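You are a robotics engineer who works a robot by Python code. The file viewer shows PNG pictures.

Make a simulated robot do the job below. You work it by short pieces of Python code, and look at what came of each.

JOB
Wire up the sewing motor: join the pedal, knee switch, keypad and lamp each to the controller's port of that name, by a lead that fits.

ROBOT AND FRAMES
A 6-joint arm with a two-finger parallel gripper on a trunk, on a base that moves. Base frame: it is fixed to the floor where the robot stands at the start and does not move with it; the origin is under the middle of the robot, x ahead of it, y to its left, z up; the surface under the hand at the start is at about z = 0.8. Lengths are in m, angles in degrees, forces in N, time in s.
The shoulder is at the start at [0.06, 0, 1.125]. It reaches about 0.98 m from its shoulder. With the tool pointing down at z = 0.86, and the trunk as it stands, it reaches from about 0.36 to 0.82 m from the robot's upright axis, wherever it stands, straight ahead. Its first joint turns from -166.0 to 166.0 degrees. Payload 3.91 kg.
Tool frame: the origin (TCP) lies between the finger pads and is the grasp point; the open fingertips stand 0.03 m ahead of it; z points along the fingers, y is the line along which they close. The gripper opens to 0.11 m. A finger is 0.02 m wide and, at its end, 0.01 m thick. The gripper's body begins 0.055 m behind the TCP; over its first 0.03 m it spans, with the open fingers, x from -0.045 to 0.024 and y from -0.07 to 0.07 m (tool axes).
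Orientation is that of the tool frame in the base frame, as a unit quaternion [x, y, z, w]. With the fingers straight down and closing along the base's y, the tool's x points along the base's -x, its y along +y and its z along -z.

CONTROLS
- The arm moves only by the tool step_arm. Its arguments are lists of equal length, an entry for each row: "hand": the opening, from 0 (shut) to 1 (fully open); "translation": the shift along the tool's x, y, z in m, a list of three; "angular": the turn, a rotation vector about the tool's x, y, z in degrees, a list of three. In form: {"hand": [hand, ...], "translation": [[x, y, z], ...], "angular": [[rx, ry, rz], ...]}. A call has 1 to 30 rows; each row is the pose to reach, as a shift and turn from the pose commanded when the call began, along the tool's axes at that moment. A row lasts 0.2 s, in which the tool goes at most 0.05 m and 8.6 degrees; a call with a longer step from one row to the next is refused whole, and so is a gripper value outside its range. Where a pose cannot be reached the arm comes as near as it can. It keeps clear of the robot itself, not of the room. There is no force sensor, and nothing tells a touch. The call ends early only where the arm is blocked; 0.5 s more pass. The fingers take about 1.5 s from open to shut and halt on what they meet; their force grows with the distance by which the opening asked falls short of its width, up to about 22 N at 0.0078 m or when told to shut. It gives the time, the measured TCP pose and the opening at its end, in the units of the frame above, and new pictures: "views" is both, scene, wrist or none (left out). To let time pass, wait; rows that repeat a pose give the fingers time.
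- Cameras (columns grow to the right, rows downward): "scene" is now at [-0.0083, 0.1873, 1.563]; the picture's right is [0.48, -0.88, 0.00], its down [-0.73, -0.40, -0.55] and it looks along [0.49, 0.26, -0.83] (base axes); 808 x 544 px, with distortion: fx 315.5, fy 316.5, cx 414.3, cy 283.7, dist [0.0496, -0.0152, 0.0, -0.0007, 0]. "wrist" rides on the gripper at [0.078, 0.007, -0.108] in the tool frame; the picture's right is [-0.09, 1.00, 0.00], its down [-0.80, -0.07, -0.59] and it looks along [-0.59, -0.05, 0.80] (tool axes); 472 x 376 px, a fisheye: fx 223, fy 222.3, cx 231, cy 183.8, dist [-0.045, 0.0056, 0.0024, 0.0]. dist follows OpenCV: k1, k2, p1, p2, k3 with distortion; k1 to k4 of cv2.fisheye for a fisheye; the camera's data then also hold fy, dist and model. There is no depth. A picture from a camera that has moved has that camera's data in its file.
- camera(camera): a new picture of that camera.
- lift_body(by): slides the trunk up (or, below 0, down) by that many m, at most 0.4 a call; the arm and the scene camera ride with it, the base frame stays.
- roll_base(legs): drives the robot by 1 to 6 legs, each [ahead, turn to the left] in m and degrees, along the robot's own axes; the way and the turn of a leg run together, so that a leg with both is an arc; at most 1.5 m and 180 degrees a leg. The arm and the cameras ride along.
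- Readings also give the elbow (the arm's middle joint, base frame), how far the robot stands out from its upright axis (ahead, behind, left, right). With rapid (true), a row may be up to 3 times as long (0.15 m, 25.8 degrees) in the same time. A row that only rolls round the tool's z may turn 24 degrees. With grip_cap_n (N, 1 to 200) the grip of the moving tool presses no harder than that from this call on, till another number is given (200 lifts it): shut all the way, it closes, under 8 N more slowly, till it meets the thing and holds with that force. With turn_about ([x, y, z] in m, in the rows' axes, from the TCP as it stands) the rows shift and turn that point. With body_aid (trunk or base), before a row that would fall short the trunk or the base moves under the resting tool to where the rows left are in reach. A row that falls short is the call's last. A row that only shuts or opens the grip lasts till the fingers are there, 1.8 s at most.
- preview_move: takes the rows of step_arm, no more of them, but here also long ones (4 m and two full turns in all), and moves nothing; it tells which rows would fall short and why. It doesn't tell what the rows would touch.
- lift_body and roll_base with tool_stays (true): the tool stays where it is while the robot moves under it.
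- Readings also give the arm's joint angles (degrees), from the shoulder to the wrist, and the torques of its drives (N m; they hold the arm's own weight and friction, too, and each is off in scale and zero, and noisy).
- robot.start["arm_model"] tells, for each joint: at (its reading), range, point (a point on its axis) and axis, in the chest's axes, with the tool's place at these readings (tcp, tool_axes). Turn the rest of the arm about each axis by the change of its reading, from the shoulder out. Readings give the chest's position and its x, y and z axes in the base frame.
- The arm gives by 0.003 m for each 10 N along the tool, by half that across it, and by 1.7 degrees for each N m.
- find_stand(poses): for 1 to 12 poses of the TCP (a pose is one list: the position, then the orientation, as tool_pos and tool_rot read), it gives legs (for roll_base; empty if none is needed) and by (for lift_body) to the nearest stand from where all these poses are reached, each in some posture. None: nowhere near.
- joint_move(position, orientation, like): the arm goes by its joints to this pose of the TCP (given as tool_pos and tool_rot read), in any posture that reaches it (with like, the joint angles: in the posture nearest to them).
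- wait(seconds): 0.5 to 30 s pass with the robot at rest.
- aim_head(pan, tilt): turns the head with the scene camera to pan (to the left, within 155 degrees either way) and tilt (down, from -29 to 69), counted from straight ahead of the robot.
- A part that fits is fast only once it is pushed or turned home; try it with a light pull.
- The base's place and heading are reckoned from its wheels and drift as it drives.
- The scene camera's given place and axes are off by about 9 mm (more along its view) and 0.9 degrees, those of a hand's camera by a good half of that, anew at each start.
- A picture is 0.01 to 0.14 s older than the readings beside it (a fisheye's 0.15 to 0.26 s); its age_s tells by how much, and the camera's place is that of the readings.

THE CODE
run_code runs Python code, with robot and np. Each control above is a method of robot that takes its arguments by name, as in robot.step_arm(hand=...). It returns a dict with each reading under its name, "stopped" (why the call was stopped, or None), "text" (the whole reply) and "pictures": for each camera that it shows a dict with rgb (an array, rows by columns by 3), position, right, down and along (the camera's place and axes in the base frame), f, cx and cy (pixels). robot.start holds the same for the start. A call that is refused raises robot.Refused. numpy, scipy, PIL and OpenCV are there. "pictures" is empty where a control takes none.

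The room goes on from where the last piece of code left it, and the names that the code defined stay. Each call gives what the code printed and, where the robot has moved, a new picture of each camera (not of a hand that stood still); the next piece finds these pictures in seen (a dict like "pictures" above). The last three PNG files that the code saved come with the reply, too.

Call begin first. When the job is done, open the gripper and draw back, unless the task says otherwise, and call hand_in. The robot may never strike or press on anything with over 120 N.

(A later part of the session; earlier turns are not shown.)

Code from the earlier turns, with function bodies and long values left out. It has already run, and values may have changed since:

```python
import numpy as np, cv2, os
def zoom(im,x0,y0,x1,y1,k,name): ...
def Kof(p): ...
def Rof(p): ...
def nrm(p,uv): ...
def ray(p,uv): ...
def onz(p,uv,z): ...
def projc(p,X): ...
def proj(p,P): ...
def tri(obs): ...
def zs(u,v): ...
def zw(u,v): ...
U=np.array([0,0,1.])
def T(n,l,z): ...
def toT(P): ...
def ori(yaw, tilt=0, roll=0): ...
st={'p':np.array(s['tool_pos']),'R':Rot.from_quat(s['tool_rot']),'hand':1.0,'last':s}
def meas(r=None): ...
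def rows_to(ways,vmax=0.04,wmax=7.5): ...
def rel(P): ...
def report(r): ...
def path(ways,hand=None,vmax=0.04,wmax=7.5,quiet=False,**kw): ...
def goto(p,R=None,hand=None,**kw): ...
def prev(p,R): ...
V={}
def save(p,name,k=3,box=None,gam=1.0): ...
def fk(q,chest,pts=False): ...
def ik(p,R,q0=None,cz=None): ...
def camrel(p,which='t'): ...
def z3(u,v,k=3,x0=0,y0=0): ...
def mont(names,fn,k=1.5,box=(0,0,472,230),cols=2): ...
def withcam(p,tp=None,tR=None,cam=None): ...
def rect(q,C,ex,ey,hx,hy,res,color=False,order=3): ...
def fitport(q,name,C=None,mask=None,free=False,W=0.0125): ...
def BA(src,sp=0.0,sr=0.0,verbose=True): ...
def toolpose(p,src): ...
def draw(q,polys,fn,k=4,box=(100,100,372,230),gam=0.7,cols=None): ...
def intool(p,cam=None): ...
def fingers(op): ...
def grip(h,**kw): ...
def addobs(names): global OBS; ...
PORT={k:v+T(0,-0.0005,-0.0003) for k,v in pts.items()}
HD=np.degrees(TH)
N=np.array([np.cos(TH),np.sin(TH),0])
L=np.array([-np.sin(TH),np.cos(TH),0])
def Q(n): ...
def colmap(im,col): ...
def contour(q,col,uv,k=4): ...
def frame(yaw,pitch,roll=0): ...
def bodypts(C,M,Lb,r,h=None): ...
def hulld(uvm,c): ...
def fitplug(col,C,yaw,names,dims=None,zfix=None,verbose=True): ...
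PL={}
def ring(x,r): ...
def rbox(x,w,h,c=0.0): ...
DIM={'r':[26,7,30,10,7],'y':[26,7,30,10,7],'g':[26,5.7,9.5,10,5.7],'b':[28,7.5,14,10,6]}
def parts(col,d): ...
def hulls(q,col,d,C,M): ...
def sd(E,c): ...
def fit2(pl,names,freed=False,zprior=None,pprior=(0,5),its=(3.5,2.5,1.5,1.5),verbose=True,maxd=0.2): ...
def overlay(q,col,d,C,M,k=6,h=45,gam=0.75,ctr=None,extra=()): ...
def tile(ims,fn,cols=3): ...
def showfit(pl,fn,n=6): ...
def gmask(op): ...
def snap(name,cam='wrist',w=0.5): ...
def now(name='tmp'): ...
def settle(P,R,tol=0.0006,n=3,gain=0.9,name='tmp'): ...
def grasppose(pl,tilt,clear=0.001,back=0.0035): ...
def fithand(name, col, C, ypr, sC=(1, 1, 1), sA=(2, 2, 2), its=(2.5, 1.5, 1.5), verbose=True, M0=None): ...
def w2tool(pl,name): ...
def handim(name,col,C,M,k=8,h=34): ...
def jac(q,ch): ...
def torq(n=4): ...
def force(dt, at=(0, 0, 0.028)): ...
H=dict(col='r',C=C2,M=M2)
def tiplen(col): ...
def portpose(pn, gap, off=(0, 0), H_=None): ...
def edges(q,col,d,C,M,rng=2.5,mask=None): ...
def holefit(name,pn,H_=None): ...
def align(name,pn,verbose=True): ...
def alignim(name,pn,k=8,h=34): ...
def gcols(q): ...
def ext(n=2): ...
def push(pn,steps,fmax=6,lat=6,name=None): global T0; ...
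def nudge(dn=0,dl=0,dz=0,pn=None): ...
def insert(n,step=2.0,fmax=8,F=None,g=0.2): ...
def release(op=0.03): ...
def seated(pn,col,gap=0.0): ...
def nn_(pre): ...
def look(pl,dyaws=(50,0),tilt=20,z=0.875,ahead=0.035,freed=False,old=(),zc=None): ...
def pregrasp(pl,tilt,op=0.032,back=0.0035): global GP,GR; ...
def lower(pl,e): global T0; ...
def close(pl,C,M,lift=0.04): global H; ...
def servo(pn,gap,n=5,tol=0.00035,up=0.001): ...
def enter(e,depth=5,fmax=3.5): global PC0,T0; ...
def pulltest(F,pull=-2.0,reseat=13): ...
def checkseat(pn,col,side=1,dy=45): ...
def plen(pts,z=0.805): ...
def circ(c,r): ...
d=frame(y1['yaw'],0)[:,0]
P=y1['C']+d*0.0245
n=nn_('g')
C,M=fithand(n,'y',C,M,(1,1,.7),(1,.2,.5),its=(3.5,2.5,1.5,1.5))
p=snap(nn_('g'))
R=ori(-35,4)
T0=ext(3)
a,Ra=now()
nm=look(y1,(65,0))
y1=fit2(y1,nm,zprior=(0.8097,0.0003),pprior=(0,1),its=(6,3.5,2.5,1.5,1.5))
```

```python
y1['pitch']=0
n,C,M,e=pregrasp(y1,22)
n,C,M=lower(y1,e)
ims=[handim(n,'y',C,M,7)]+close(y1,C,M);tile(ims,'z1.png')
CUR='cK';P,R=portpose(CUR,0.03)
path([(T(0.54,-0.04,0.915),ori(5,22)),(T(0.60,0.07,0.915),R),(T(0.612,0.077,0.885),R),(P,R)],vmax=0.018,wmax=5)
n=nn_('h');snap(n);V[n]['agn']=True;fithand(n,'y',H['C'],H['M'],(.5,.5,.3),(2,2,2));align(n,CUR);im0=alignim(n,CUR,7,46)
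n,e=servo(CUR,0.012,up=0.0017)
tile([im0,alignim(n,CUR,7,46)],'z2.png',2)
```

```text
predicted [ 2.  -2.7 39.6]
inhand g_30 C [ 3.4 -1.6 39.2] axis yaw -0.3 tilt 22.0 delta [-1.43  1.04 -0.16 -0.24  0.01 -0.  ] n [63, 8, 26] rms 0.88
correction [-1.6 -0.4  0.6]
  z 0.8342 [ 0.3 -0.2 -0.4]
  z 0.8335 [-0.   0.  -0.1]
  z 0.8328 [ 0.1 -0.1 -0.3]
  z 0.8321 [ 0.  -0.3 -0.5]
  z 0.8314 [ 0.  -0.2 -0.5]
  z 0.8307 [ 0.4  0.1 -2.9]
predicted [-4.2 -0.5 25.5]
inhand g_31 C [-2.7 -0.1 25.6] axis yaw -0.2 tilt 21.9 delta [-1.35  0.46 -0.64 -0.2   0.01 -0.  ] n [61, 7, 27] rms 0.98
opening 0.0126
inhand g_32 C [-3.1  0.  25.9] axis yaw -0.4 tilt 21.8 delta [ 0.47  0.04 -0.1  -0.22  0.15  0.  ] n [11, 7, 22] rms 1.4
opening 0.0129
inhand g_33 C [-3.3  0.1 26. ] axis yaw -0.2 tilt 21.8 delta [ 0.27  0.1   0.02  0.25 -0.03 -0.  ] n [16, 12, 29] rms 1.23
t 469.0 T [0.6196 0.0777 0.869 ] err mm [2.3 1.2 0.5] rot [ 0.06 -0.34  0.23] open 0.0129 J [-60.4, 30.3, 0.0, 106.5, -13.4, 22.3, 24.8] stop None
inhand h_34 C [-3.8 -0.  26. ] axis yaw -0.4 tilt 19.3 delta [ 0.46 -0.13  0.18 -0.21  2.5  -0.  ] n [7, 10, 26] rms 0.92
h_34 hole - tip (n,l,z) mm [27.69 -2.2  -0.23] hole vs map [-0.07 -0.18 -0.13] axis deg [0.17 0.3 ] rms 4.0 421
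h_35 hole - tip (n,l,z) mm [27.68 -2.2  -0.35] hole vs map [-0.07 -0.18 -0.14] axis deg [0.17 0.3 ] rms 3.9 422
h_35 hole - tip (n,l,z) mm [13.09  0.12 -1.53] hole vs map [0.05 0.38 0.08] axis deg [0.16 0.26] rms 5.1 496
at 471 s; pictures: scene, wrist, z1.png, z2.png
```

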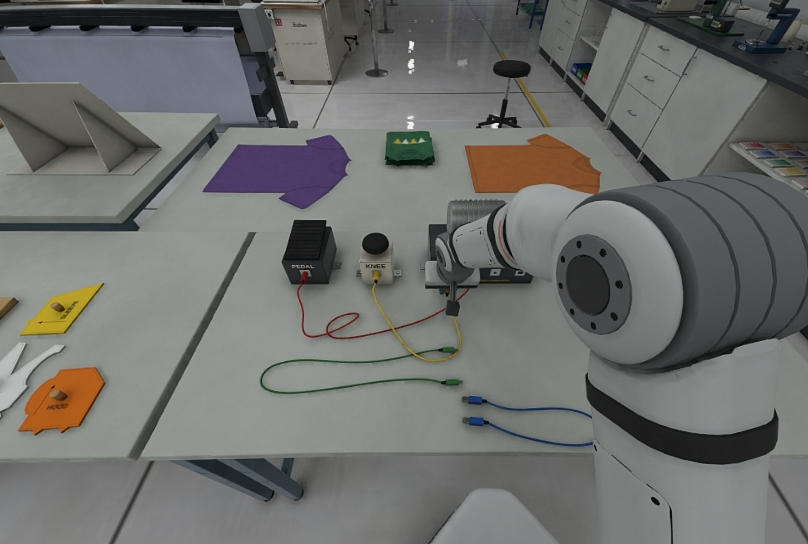

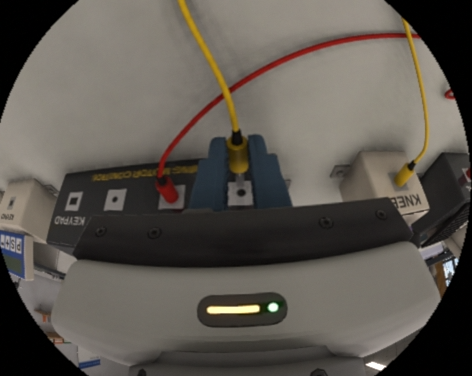

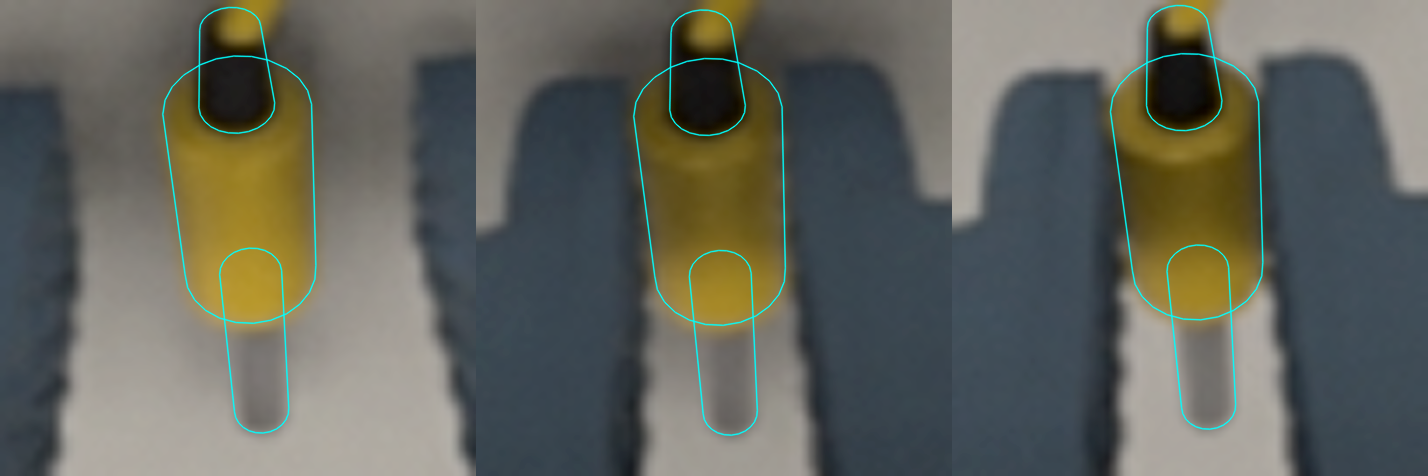

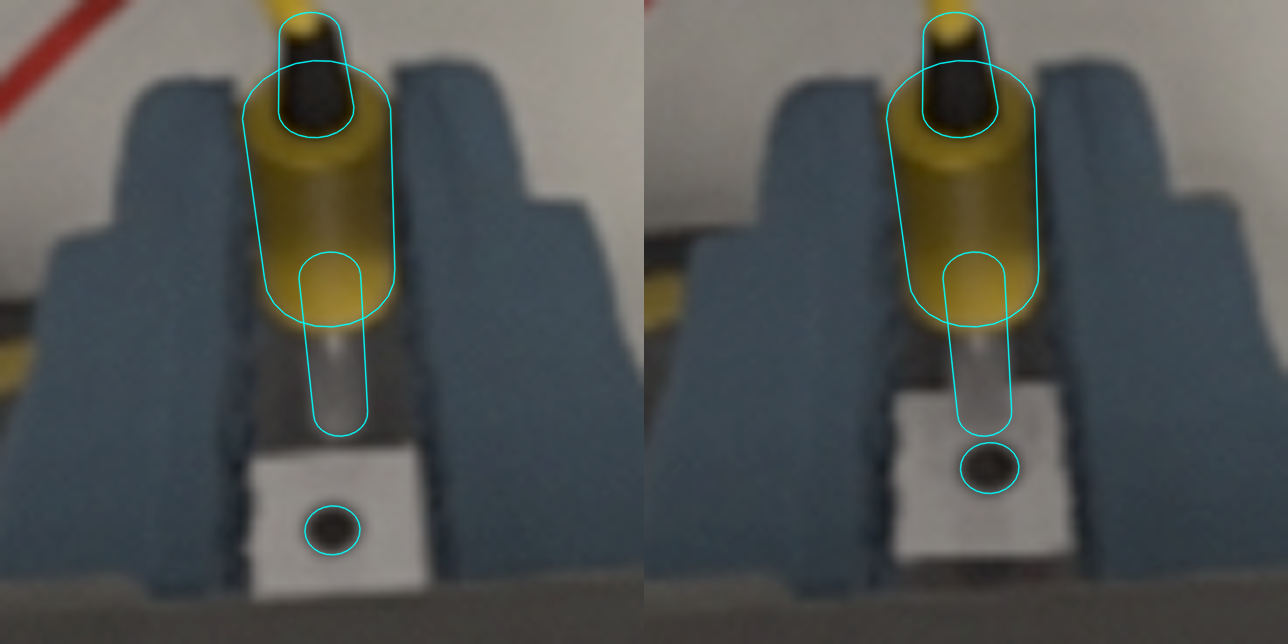

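```python
F=enter(e)
if F[0]<2.5:
    F=insert(10,2.0,13,F,g=0.15)
    F=insert(14,1.0,19,F,g=0.1)
n2=nn_('h');snap(n2);tile([alignim(n2,CUR,9,46)],'z1.png',1)
```

```text
cmd [8.1 0.  0. ] tip-port [-3.8  0.3  0.9] F [-0.1 -0.1  0.1]
cmd [11.1  0.   0. ] tip-port [-1.9  1.6  1.3] F [-0.2  0.1  0. ]
cmd [12.3  0.   0. ] tip-port [-0.6  0.3  1.4] F [-0.  -0.2  0.1]
cmd [13.6  0.   0. ] tip-port [ 1.1  0.3 -0.1] F [ 0.  -0.  -0.1]
cmd [14.8  0.   0. ] tip-port [1.2 0.1 1.3] F [-0.2 -0.   0.1]
cmd [16.1  0.   0. ] tip-port [3.5 0.2 1.7] F [ 0.1 -0.3 -0.4]
cmd [17.3  0.   0. ] tip-port [4.4 0.2 1.7] F [-0.2  0.   0.2]
cmd [19.3  0.   0. ] tip-port [6.  0.8 1.5] F [-0.4 -0.2 -0.4]
cmd [21.3  0.   0. ] tip-port [8.5 1.2 1.9] F [ 1.2 -0.1 -0.5]
cmd [23.3  0.   0. ] tip-port [9.2 0.8 1.2] F [ 2.8 -0.2 -0.8]
cmd [25.3  0.   0.1] tip-port [11.1 -0.1  0.7] F [ 4.3 -0.3 -0.8]
cmd [27.3  0.   0.2] tip-port [13.2  0.6  1.3] F [ 3.2 -0.2  1.2]
cmd [29.3  0.   0.1] tip-port [15.5  0.6  1.8] F [ 3.4 -0.1  1.1]
cmd [31.3  0.  -0.1] tip-port [16.3  0.3  1.5] F [ 4.7 -0.1 -0.2]
cmd [33.3 -0.  -0.1] tip-port [17.   1.   0.7] F [ 7.6 -0.3 -1.1]
cmd [35.3 -0.   0.1] tip-port [18.3  0.6  0.9] F [11.8 -0.4 -1.5]
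cmd [37.3 -0.   0.3] tip-port [20.5  1.1  1.5] F [10.1 -0.4  0.6]
cmd [38.3 -0.   0.2] tip-port [21.7  0.7  0.4] F [10.1 -0.4  0.5]
cmd [39.3 -0.   0.2] tip-port [23.6  0.8  1.1] F [ 9.3 -0.4 -1.1]
cmd [40.3 -0.   0.3] tip-port [24.1  0.8  1.1] F [ 9.2 -0.4 -1.3]
cmd [41.3 -0.   0.4] tip-port [25.3  0.6  1.5] F [ 9.2 -0.3 -1.2]
cmd [42.3 -0.   0.5] tip-port [25.4  0.6  1.5] F [ 9.3 -2.3 -1. ]
cmd [43.3  0.2  0.6] tip-port [26.5  1.   1.5] F [10.3 -0.3  0.4]
cmd [44.3  0.2  0.6] tip-port [28.  -0.6  0.5] F [ 9.5 -2.1 -0.4]
cmd [45.3  0.4  0.6] tip-port [28.6  0.4  1. ] F [10.4 -0.3 -0.4]
cmd [46.3  0.4  0.6] tip-port [28.9  0.5  1.3] F [12.8 -0.4  0.9]
cmd [47.3  0.4  0.5] tip-port [29.   0.5  1.3] F [15.7 -0.3 -1. ]
cmd [48.3  0.4  0.6] tip-port [28.5  0.3  1.2] F [17.4 -0.4  0.4]
cmd [49.3  0.4  0.6] tip-port [28.3  1.   1. ] F [19.9 -0.4  0.1]
at 519 s; pictures: scene, wrist, z1.png
```

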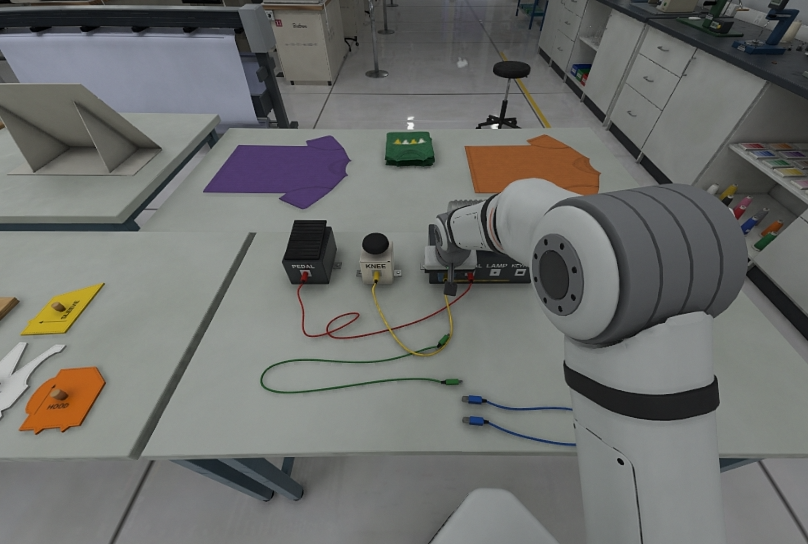

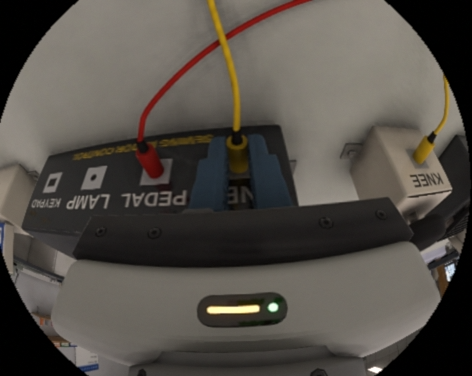

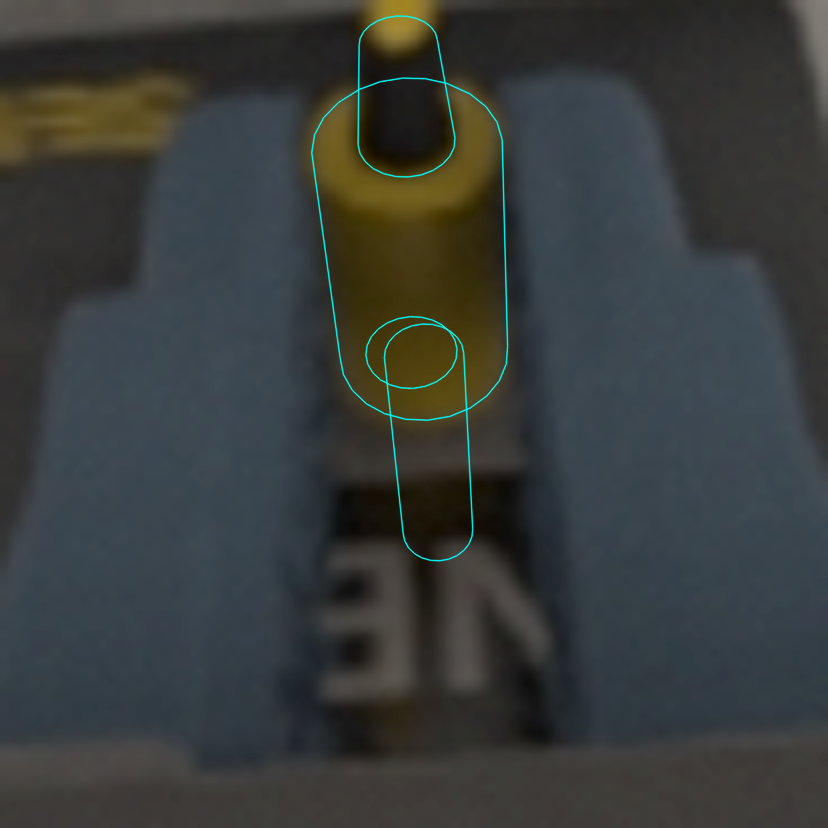

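```python
F=pulltest(F)
release()
tile(checkseat('cK','y'),'z1.png',2)
views=[(T(0.46,0.04,0.88),ori(HD+15,8)),(T(0.425,0.05,0.875),ori(HD+40,12)),(T(0.375,0.08,0.87),ori(136,20))]
nmb=[]
for P,R in views:
    print(ik(P,R,[-50,15,0,130,20,30,-60]));goto(P,R);n=nn_('v');snap(n);nmb.append(n)
save(V[nmb[1]],'z2.png',6,(130,0,360,130),0.8);save(V[nmb[2]],'z3.png',6,(130,0,360,150),0.8)
```

```text
cmd [46.3  0.4  0.6] tip-port [28.8  0.7  0.7] F [15.4 -0.3  0.6]
cmd [43.3  0.4  0.6] tip-port [28.4  0.9  1.2] F [ 8.2 -0.3  1.4]
cmd [40.3  0.4  0.4] tip-port [29.2  0.   1.1] F [-2.4 -0.2  1.8]
cmd [43.3  0.4  0.4] tip-port [28.5 -0.4  0.6] F [ 3.  -0.1  1.5]
cmd [46.3  0.4  0.4] tip-port [29.  -0.2  0.7] F [10.8 -0.3  1. ]
cmd [47.1  0.4  0.4] tip-port [29.3 -0.2  0.1] F [15.2 -0.4  0.9]
cmd [42.8  0.4  0.4] tip-port [28.9  0.3  0.4] F [ 6.1 -0.1 -0. ]
t 532.8 T [0.6467 0.0766 0.9213] err mm [0.9 1.8 1. ] rot [-0.02 -0.01  0.01] open 0.0298 J [-59.6, 29.1, 0.0, 98.7, -9.2, 31.1, 19.6] stop None
(array([-58.,  16.,   0., 127.,   1.,  30.,  -5.]), np.float64(0.0))
t 536.6 T [0.4614 0.0436 0.8803] err mm [1.4 3.6 0.3] rot [ 0.07 -0.28 -0.06] open 0.1096 J [-58.1, 15.2, 0.0, 126.9, 1.1, 29.6, -4.6] stop None
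(array([-57.,  12.,   0., 134.,  14.,  24., -42.]), np.float64(0.0))
t 538.3 T [0.4265 0.0527 0.8758] err mm [1.5 2.7 0.8] rot [-0.07  0.13 -0.15] open 0.1096 J [-57.9, 11.9, 0.0, 133.7, 13.8, 24.5, -40.7] stop None
(array([ -56.,   12.,    0.,  138.,   38.,   33., -113.]), np.float64(0.0))
t 540.6 T [0.3763 0.0829 0.872 ] err mm [1.3 2.9 2. ] rot [-0.21 -0.07 -0.03] open 0.1096 J [-56.4, 11.3, 0.0, 137.6, 37.6, 33.1, -111.8] stop None
at 541 s; pictures: scene, wrist, z1.png, z2.png, z3.png
```

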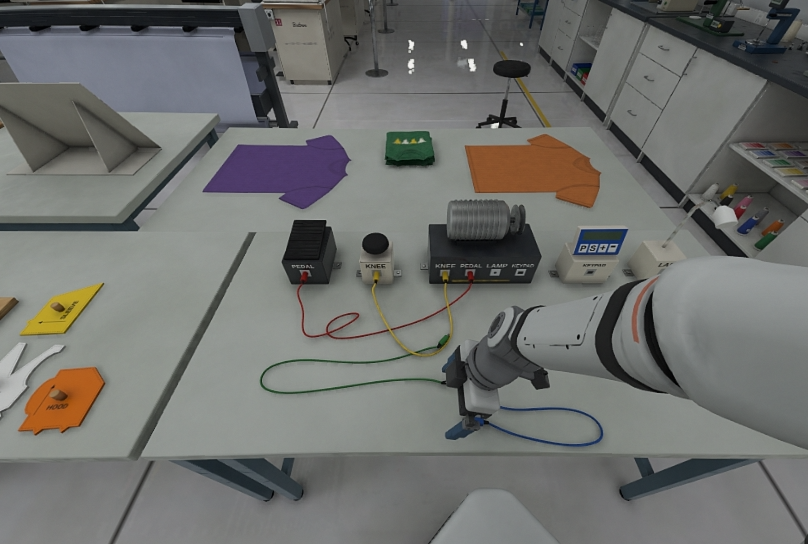

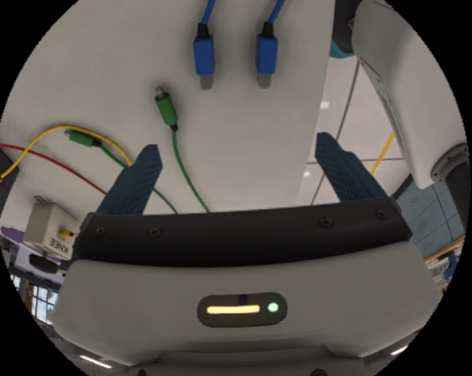

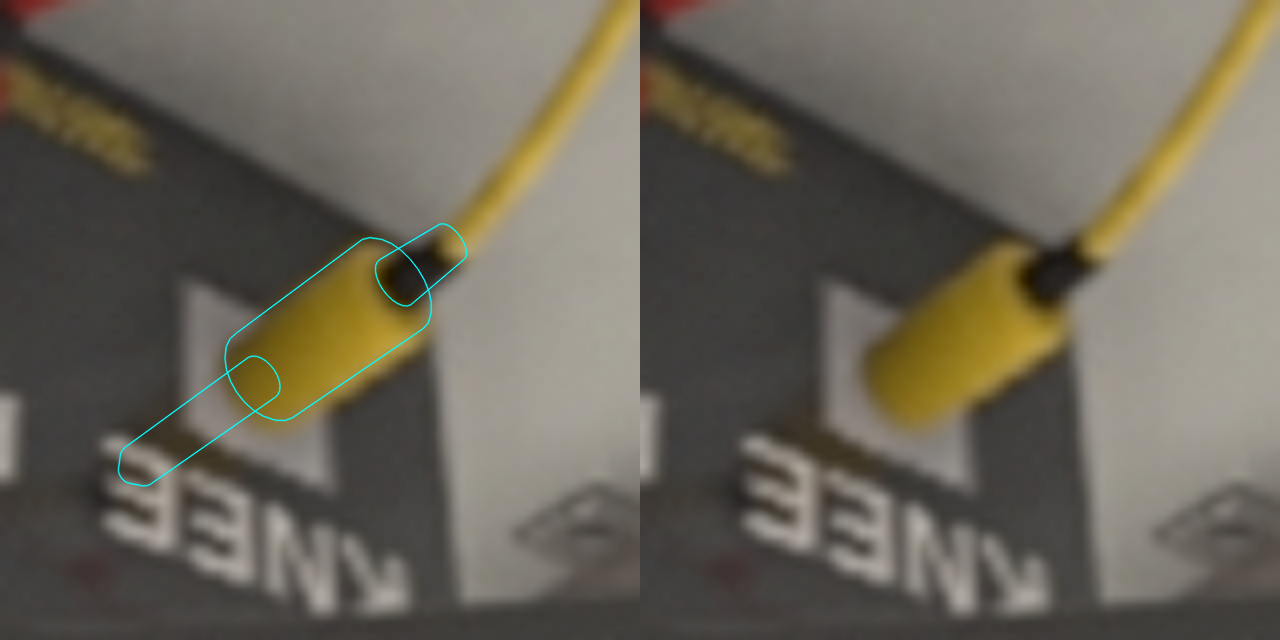

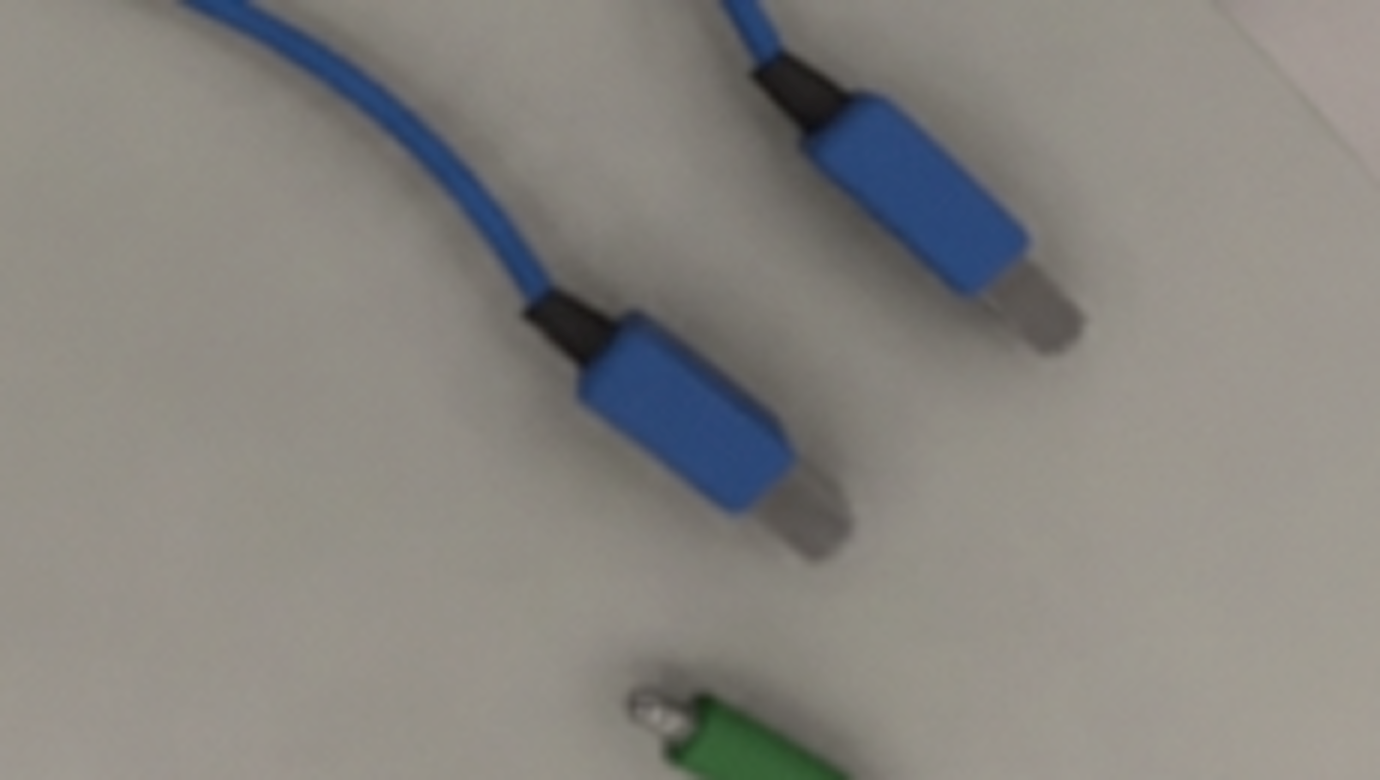

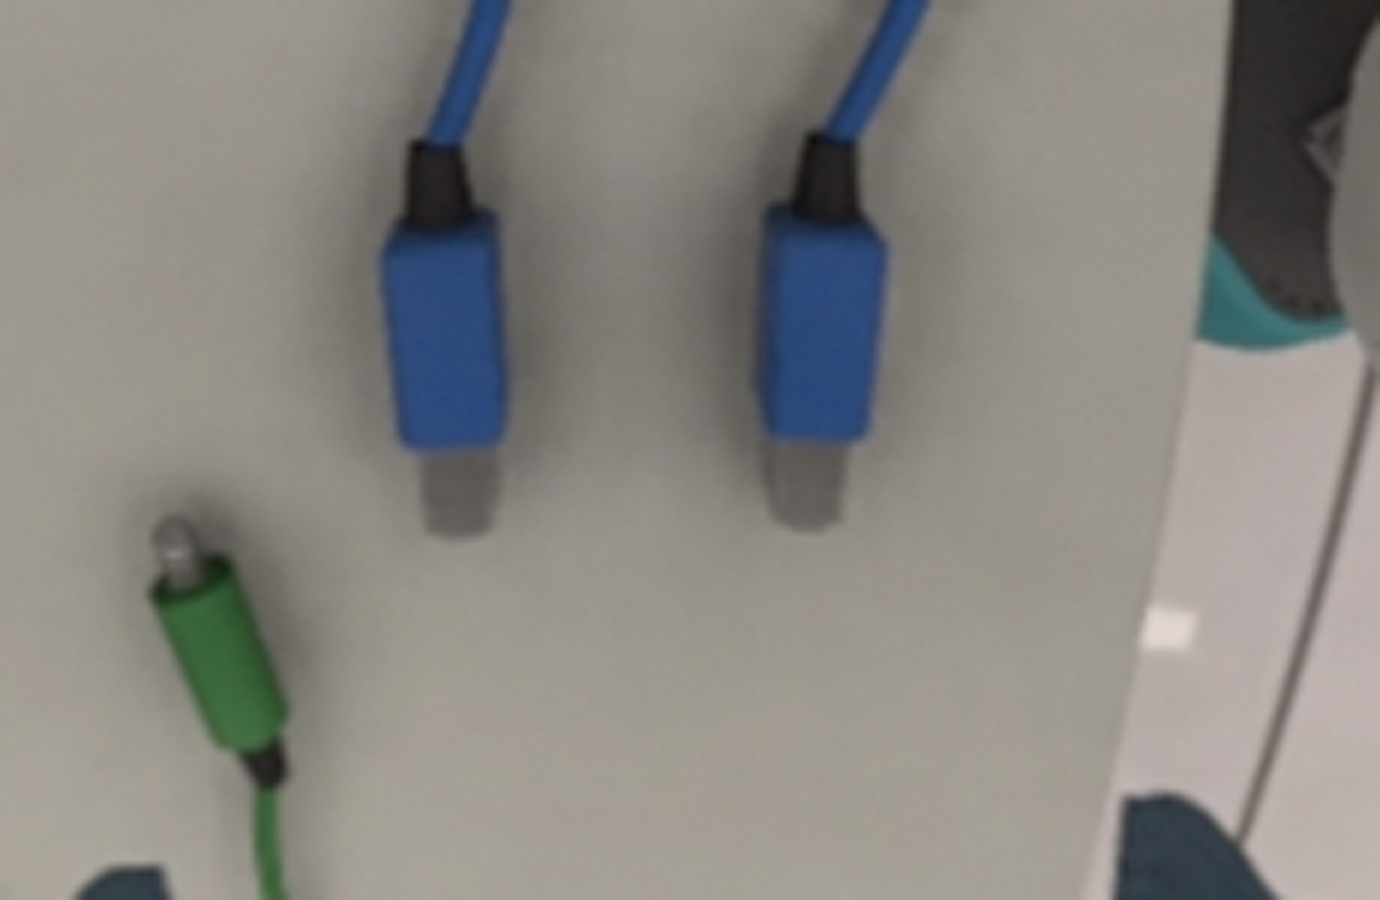

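```python
DIM['b']=[26,7.3,14,9.8,5.7]
for k,uv in (('b1',(204,55)),('b2',(267,55))):
    c=onz(Q(nmb[2]),uv,0.8095)[0];pl=dict(col='b',C=c,yaw=134,pitch=0)
    PL[k]=fit2(pl,nmb,freed=True,pprior=(0,1),its=(5,3.5,2.5,1.5,1.5));showfit(PL[k],k+'.png')
```

```text
b [0.391  0.037  0.8128] ypr [132.5  -0.1  -2.8] dims [28.46  5.86  9.21  9.79  8.1 ] rms 1.15 ['v_38', 'v_39', 'v_40'] shift 1.9
b [0.3485 0.0509 0.7707] ypr [130.8   2.9   1.8] dims [30.06  7.42 18.89 12.76 10.14] rms 2.01 ['v_39', 'v_40'] shift 3.7
at 541 s; pictures: b1.png, b2.png
```

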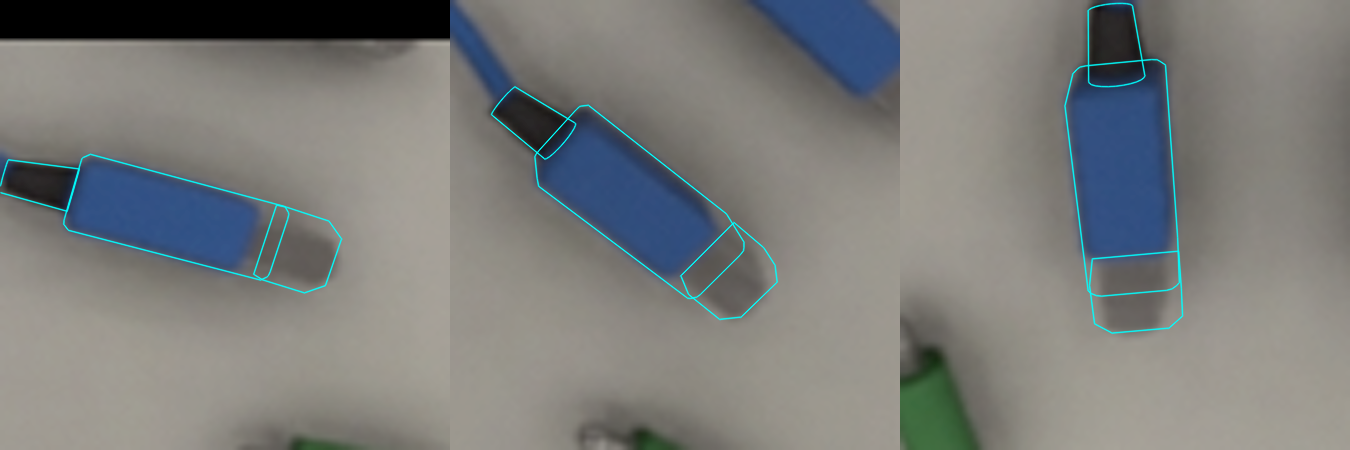

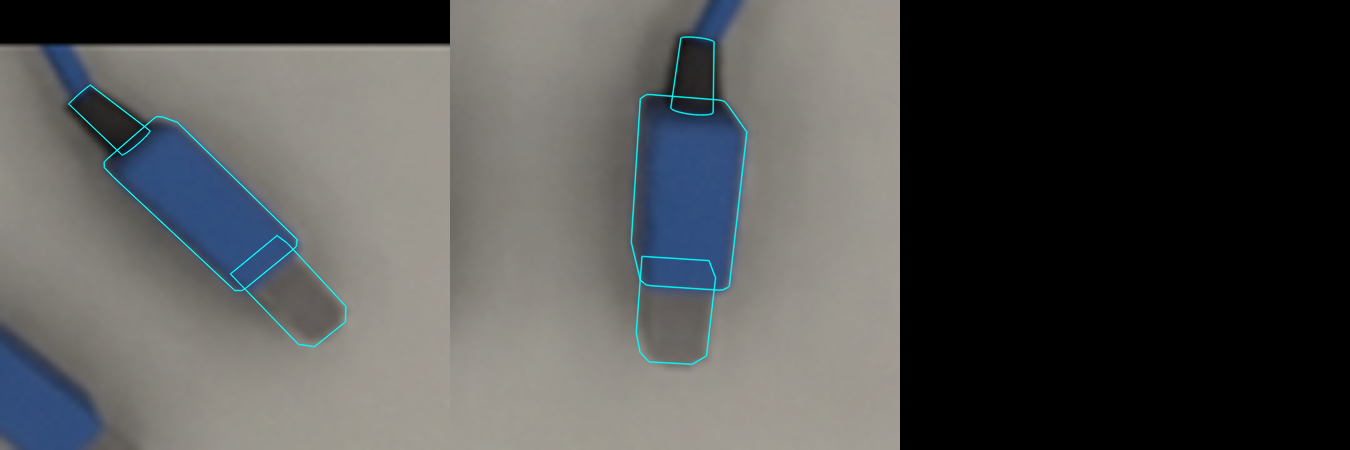

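```python
_parts=parts
def parts(col,d):
    if col!='b': return _parts(col,d)
    Lb,r,Lp,Lt,h=d;pw,ph=PINB
    boot=np.vstack([ring(-Lb/2,3.9),ring(-Lb/2-Lt,2.7)])
    body=np.vstack([rbox(-Lb/2,r-.7,h-.7,1),rbox(-Lb/2+.8,r,h,1.2),rbox(Lb/2-.8,r,h,1.2),rbox(Lb/2,r-.7,h-.7,1)])
    pin=np.vstack([rbox(Lb/2,pw,ph,.01),rbox(Lb/2+Lp-2.5,pw,ph,.01),rbox(Lb/2+Lp,pw-1.5,ph-1.5,.01)])
    return [body*1e-3,boot*1e-3,pin*1e-3]
views=[(T(0.375,0.075,0.87),ori(136,15,25)),(T(0.375,0.075,0.87),ori(136,15,-25))]
for P,R in views: print(ik(P,R))
PINB=(3.9,5.7);DIM['b']=[25.4,5.8,13.5,9.8,7.7]
for k,uv in (('b1',(204,55)),('b2',(267,55))):
    c=onz(Q(nmb[2]),uv,0.811)[0];pl=dict(col='b',C=c,yaw=133,pitch=0)
    pl=fit2(pl,nmb+['b1'],pprior=(0,1),zprior=(0.811,0.0005),its=(3.5,2.5,1.5))
    PL[k]=fit2(pl,nmb+['b1'],freed=True,pprior=(0,1),zprior=(0.811,0.001),its=(1.5,1.5));showfit(PL[k],k+'.png')
```

```text
(array([-56.,  22.,   0., 124.,  22.,  58., -93.]), np.float64(0.0))
(array([ -62.,    6.,    0.,  147.,   73.,    8., -149.]), np.float64(0.086))
b [0.3921 0.036  0.8073] ypr [132.1   0.6   0.8] dims [25.4   5.78 13.5   9.8   7.7 ] rms 0.82 ['v_38', 'v_39', 'v_40', 'b1'] shift 0.9
b [0.3915 0.0356 0.8099] ypr [132.1   0.3   1.4] dims [24.6   5.72 13.42  9.98  7.04] rms 0.68 ['v_38', 'v_39', 'v_40', 'b1'] shift 1.5
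b [0.3518 0.0389 0.8084] ypr [131.4  -0.   -0.6] dims [25.4  5.8 13.5  9.8  7.7] rms 0.78 ['v_39', 'v_40'] shift 0.5
b [0.352  0.038  0.8105] ypr [131.5  -0.5  -0.3] dims [24.03  5.8  13.97 10.05  7.17] rms 0.59 ['v_39', 'v_40'] shift 0.3
at 541 s; pictures: b1.png, b2.png
```

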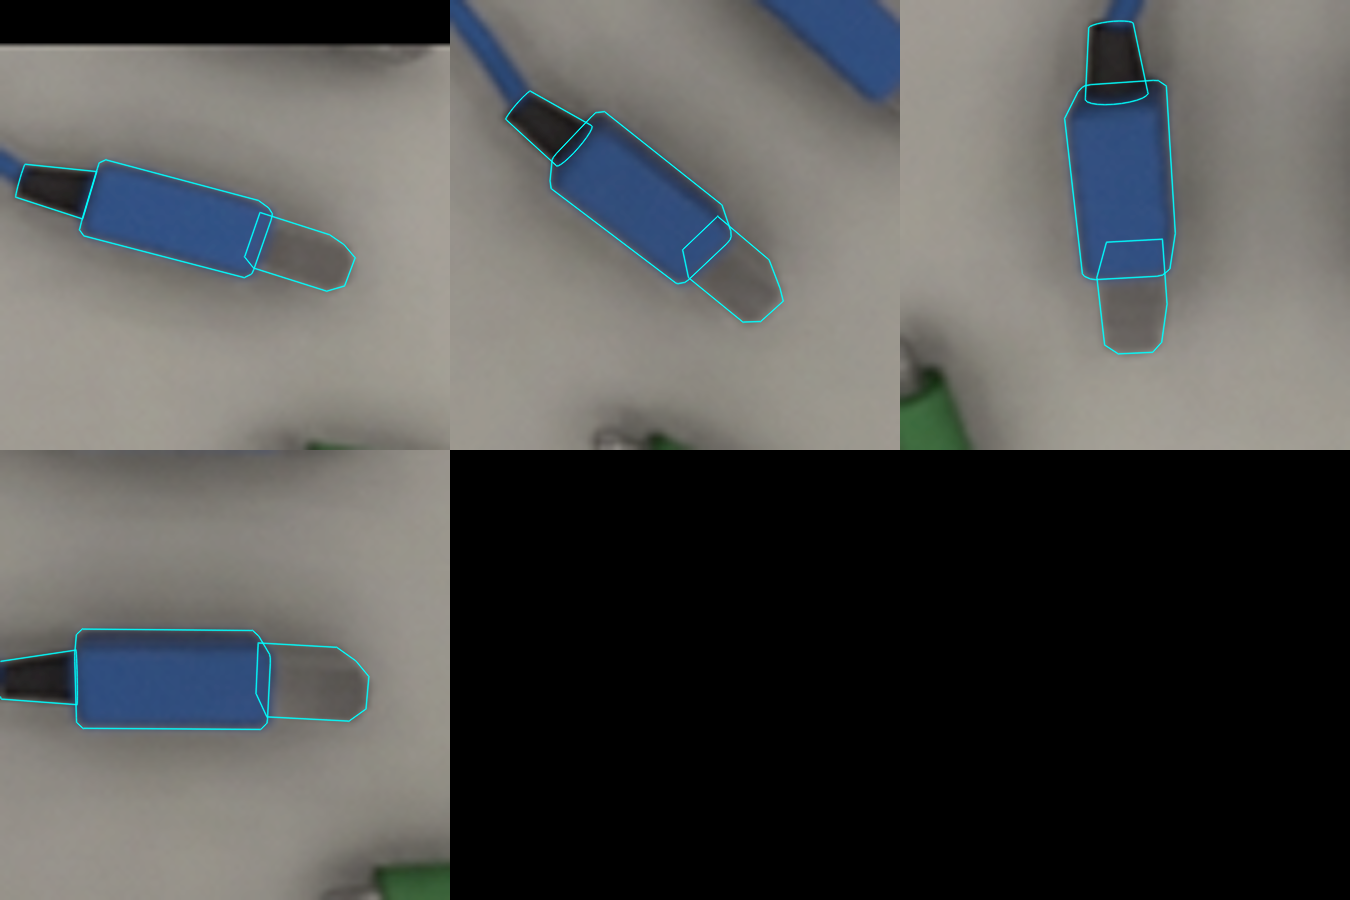

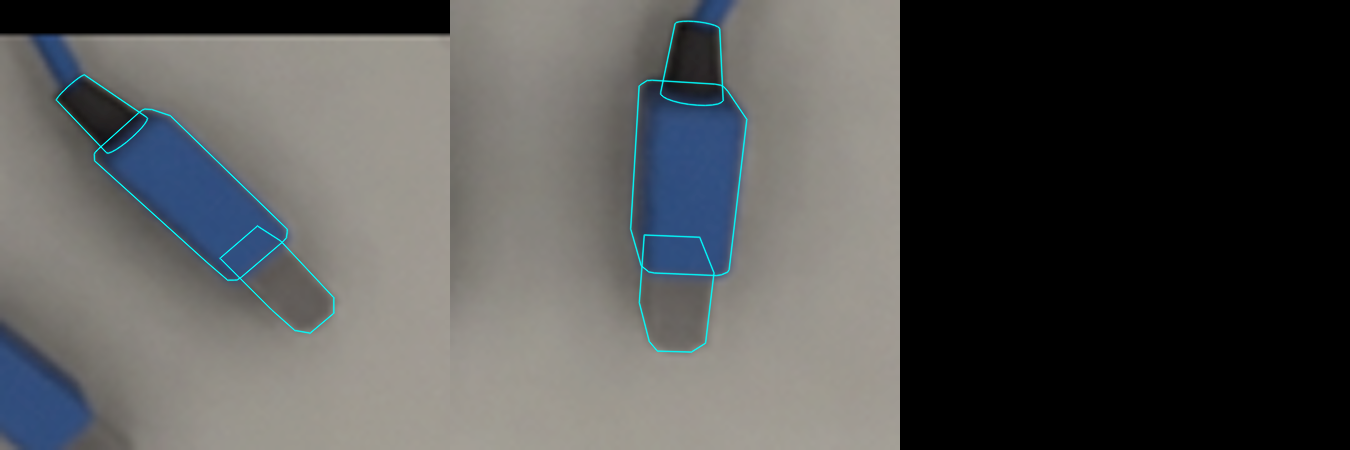

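```python
DIM['b']=[24.5,5.75,13.6,10,7.2]
c=PL['b1']['C']
for P,R in [(T(0.43,0.075,0.895),ori(136,15,25)),(T(0.44,0.06,0.895),ori(165,25,20))]:
    q,er=ik(P,R);print(q,er)
goto(T(0.41,0.075,0.90),ori(136,18,10))
goto(T(0.42,0.06,0.89),ori(165,25,15));n=nn_('v');p=snap(n);nmb.append(n)
uv=proj(Q(n),c)[0].astype(int);print(toT(Q(n)['position']))
save(p,'z1.png',8,(max(uv[0]-70,0),max(uv[1]-40,0),uv[0]+80,uv[1]+60),0.7)
im,A,B,_=rect(Q('a8'),PORT['cY'],-L,-U,0.02,0.02,0.0001,True);im2,A,B,_=rect(Q('a9'),PORT['Y'],-L,-U,0.02,0.02,0.0001,True)
tile([(255*(np.clip(i,0,255)/255)**.55).astype(np.uint8) for i in(im,im2)],'z2.png',2)
```

```text
[-55.  25.   0. 113.  20.  66. -90.] 0.0
[ -53.   28.    0.  109.   17.   71. -117.] 0.0
t 541.9 T [0.4135 0.0767 0.8996] err mm [ 3.5  1.7 -0.4] rot [0.2  0.24 0.15] open 0.1096 J [-54.6, 15.6, 0.0, 124.5, 25.5, 50.3, -98.1] stop None
t 543.2 T [0.4216 0.0632 0.89  ] err mm [1.6 3.2 0. ] rot [-0.13 -0.04  0.18] open 0.1096 J [-53.3, 24.1, 0.0, 115.3, 19.7, 65.2, -120.7] stop None
[ 0.4852 -0.0241  0.9555]
at 544 s; pictures: scene, wrist, z1.png, z2.png
```

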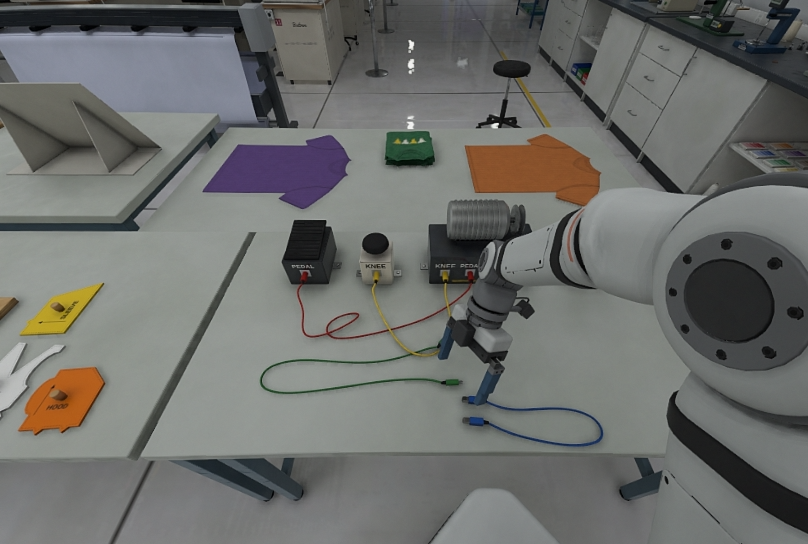

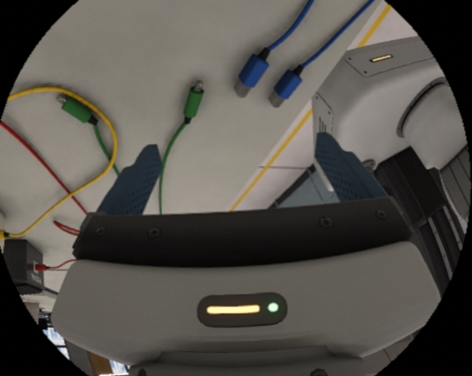

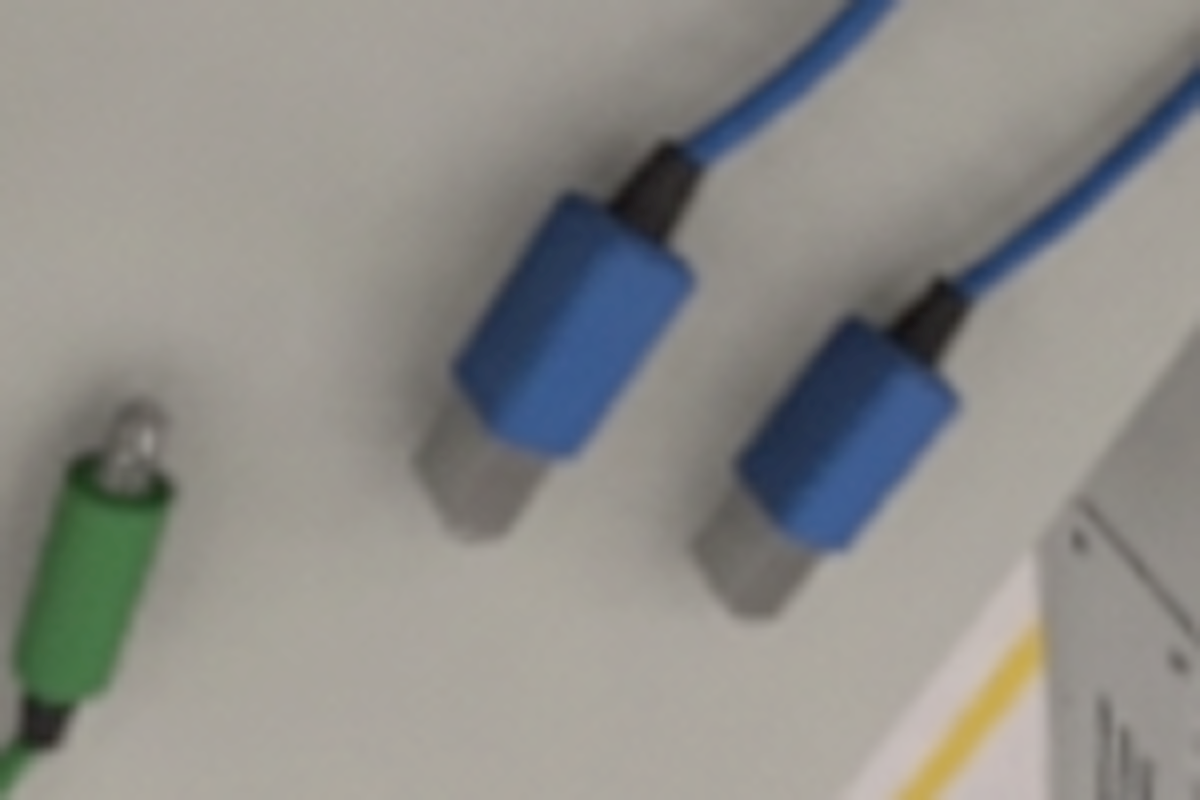

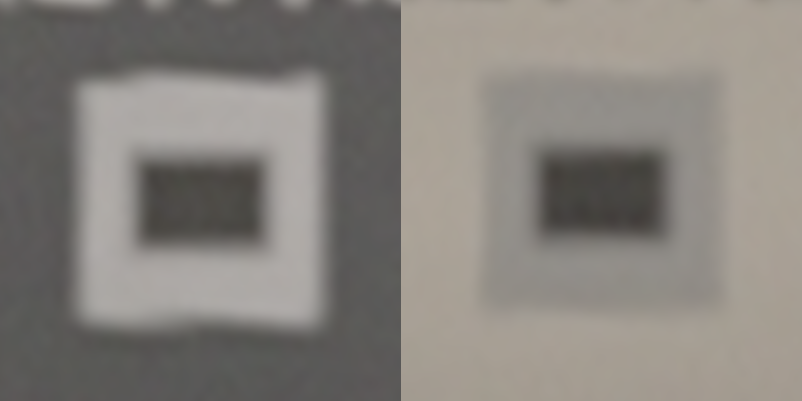

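```python
def tip_prepare(pl,sg=1,op=0.075):
    # sg=+1: the +y finger pushes toward the tool's -y
    global TP,TR,TS
    TR=ori(pl['yaw'],0);TS=-sg*TR.apply([0,1,0]);TP=pl['C']+TS*(op/2-0.006);TP[2]=0.8297
    goto(TP-TS*0.004+U*0.05,TR,hand=op/0.11,quiet=True);grip(op/0.11)
    goto(TP-TS*0.004+U*0.02,TR,vmax=0.012);n=nn_('t');snap(n)
    C,M=w2tool(pl,n);print((C*1e3).round(1));C,M=fithand(n,'b',C,M,(1,1,.5),(1,.2,.5),its=(3.5,2.5,1.5,1.5))
    want=TR.inv().apply(pl['C']-st['p']);e=TR.apply(C-want);print('corr',(toT(e)*1e3).round(1))
    return n,C,M,e
def tip_do(e):
    e=e*[1,1,0.5];ims=[]
    goto(TP+e-TS*0.003+U*0.009,vmax=0.005)
    n=nn_('t');snap(n);ims.append(n)
    path([(TP+e+TS*s_*1e-3+U*h*1e-3,TR) for s_,h in[(0,9),(2,11.5),(5.2,14.3),(9,16),(14,16.5)]],vmax=0.002)
    n=nn_('t');snap(n);ims.append(n)
    goto(st['p']+U*0.025-TS*0.003,vmax=0.01);n=nn_('t');snap(n);ims.append(n)
    return ims
PL['b1']['pitch']=0;PL['b1']['roll']=0;PL['b1']['C'][2]=0.8102;PL['b1']['dims']=DIM['b']
print(ik(PL['b1']['C']*[1,1,0]+N*.03+U*.839,ori(132,0)))
n,C,M,e=tip_prepare(PL['b1']);tile([handim(n,'b',C,M,8,50)],'z1.png',1)
```

```text
(array([-59.,  19.,   0., 130.,   0.,  31., -74.]), np.float64(0.0))
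t 546.6 T [0.4212 0.0364 0.8495] err mm [ 2.3  3.1 -0.2] rot [ 0.15 -0.07  0.03] open 0.0746 J [-58.6, 17.6, 0.0, 129.8, 0.4, 32.5, -73.8] stop None
[ 3.2 29.6 39.2]
inhand t_42 C [ 3.3 28.8 40.1] axis yaw -0.3 tilt 0.2 delta [-0.07 -0.77 -0.89 -0.39  0.    0.35] n [64, 22, 28] rms 0.67
corr [-1.6 -3.1 -0.6]
at 547 s; pictures: scene, wrist, z1.png
```

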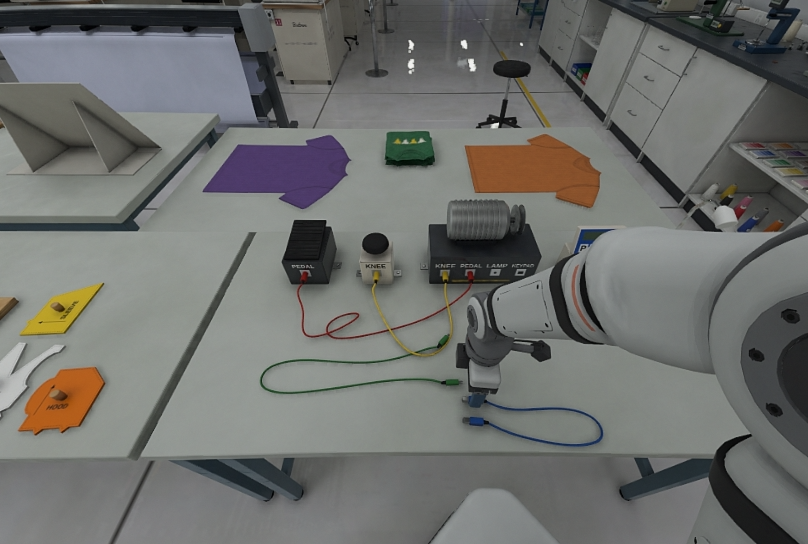

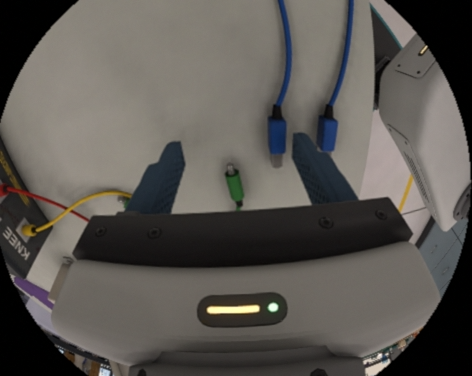

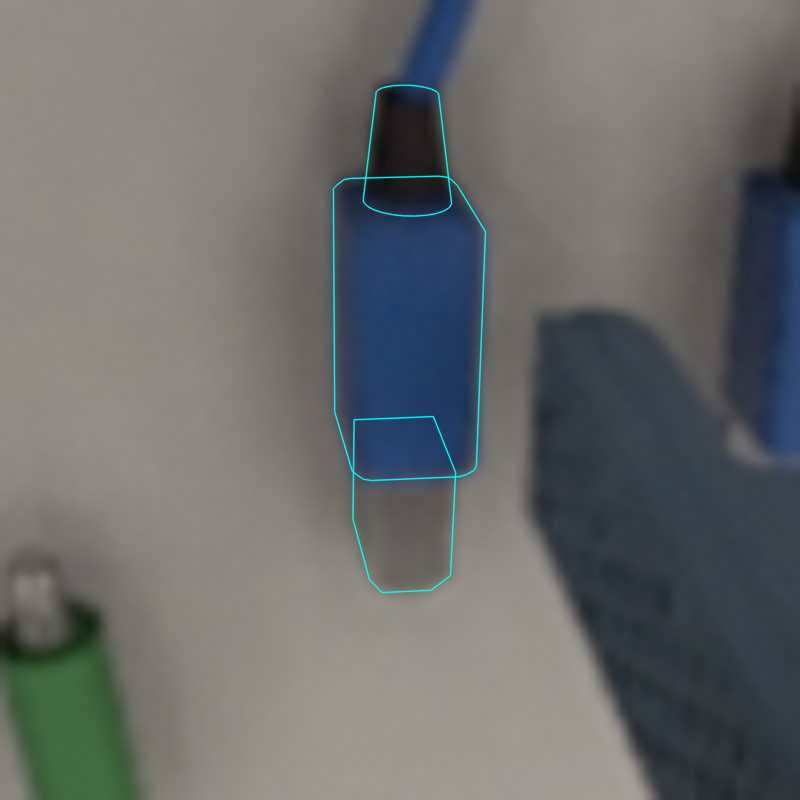

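```python
ns=tip_do(e);mont(ns,'z1.png',4,(220,80,340,200),3)
```

```text
t 547.9 T [0.4211 0.0328 0.8387] err mm [2.8 2.7 0.3] rot [ 0.15 -0.07  0.03] open 0.0746 J [-58.0, 18.9, 0.0, 130.3, 0.4, 30.7, -74.4] stop None
t 551.4 T [0.4371 0.0306 0.8446] err mm [ 1.8  1.9 -1.3] rot [ 0.15 -0.07  0.03] open 0.0746 J [-57.3, 19.6, 0.0, 127.4, 0.4, 32.9, -75.0] stop None
t 552.9 T [0.4348 0.0317 0.8714] err mm [2.5 2.8 0.5] rot [ 0.15 -0.07  0.03] open 0.0746 J [-57.5, 16.2, 0.0, 127.0, 0.3, 36.7, -74.8] stop None
at 553 s; pictures: scene, wrist, z1.png
```

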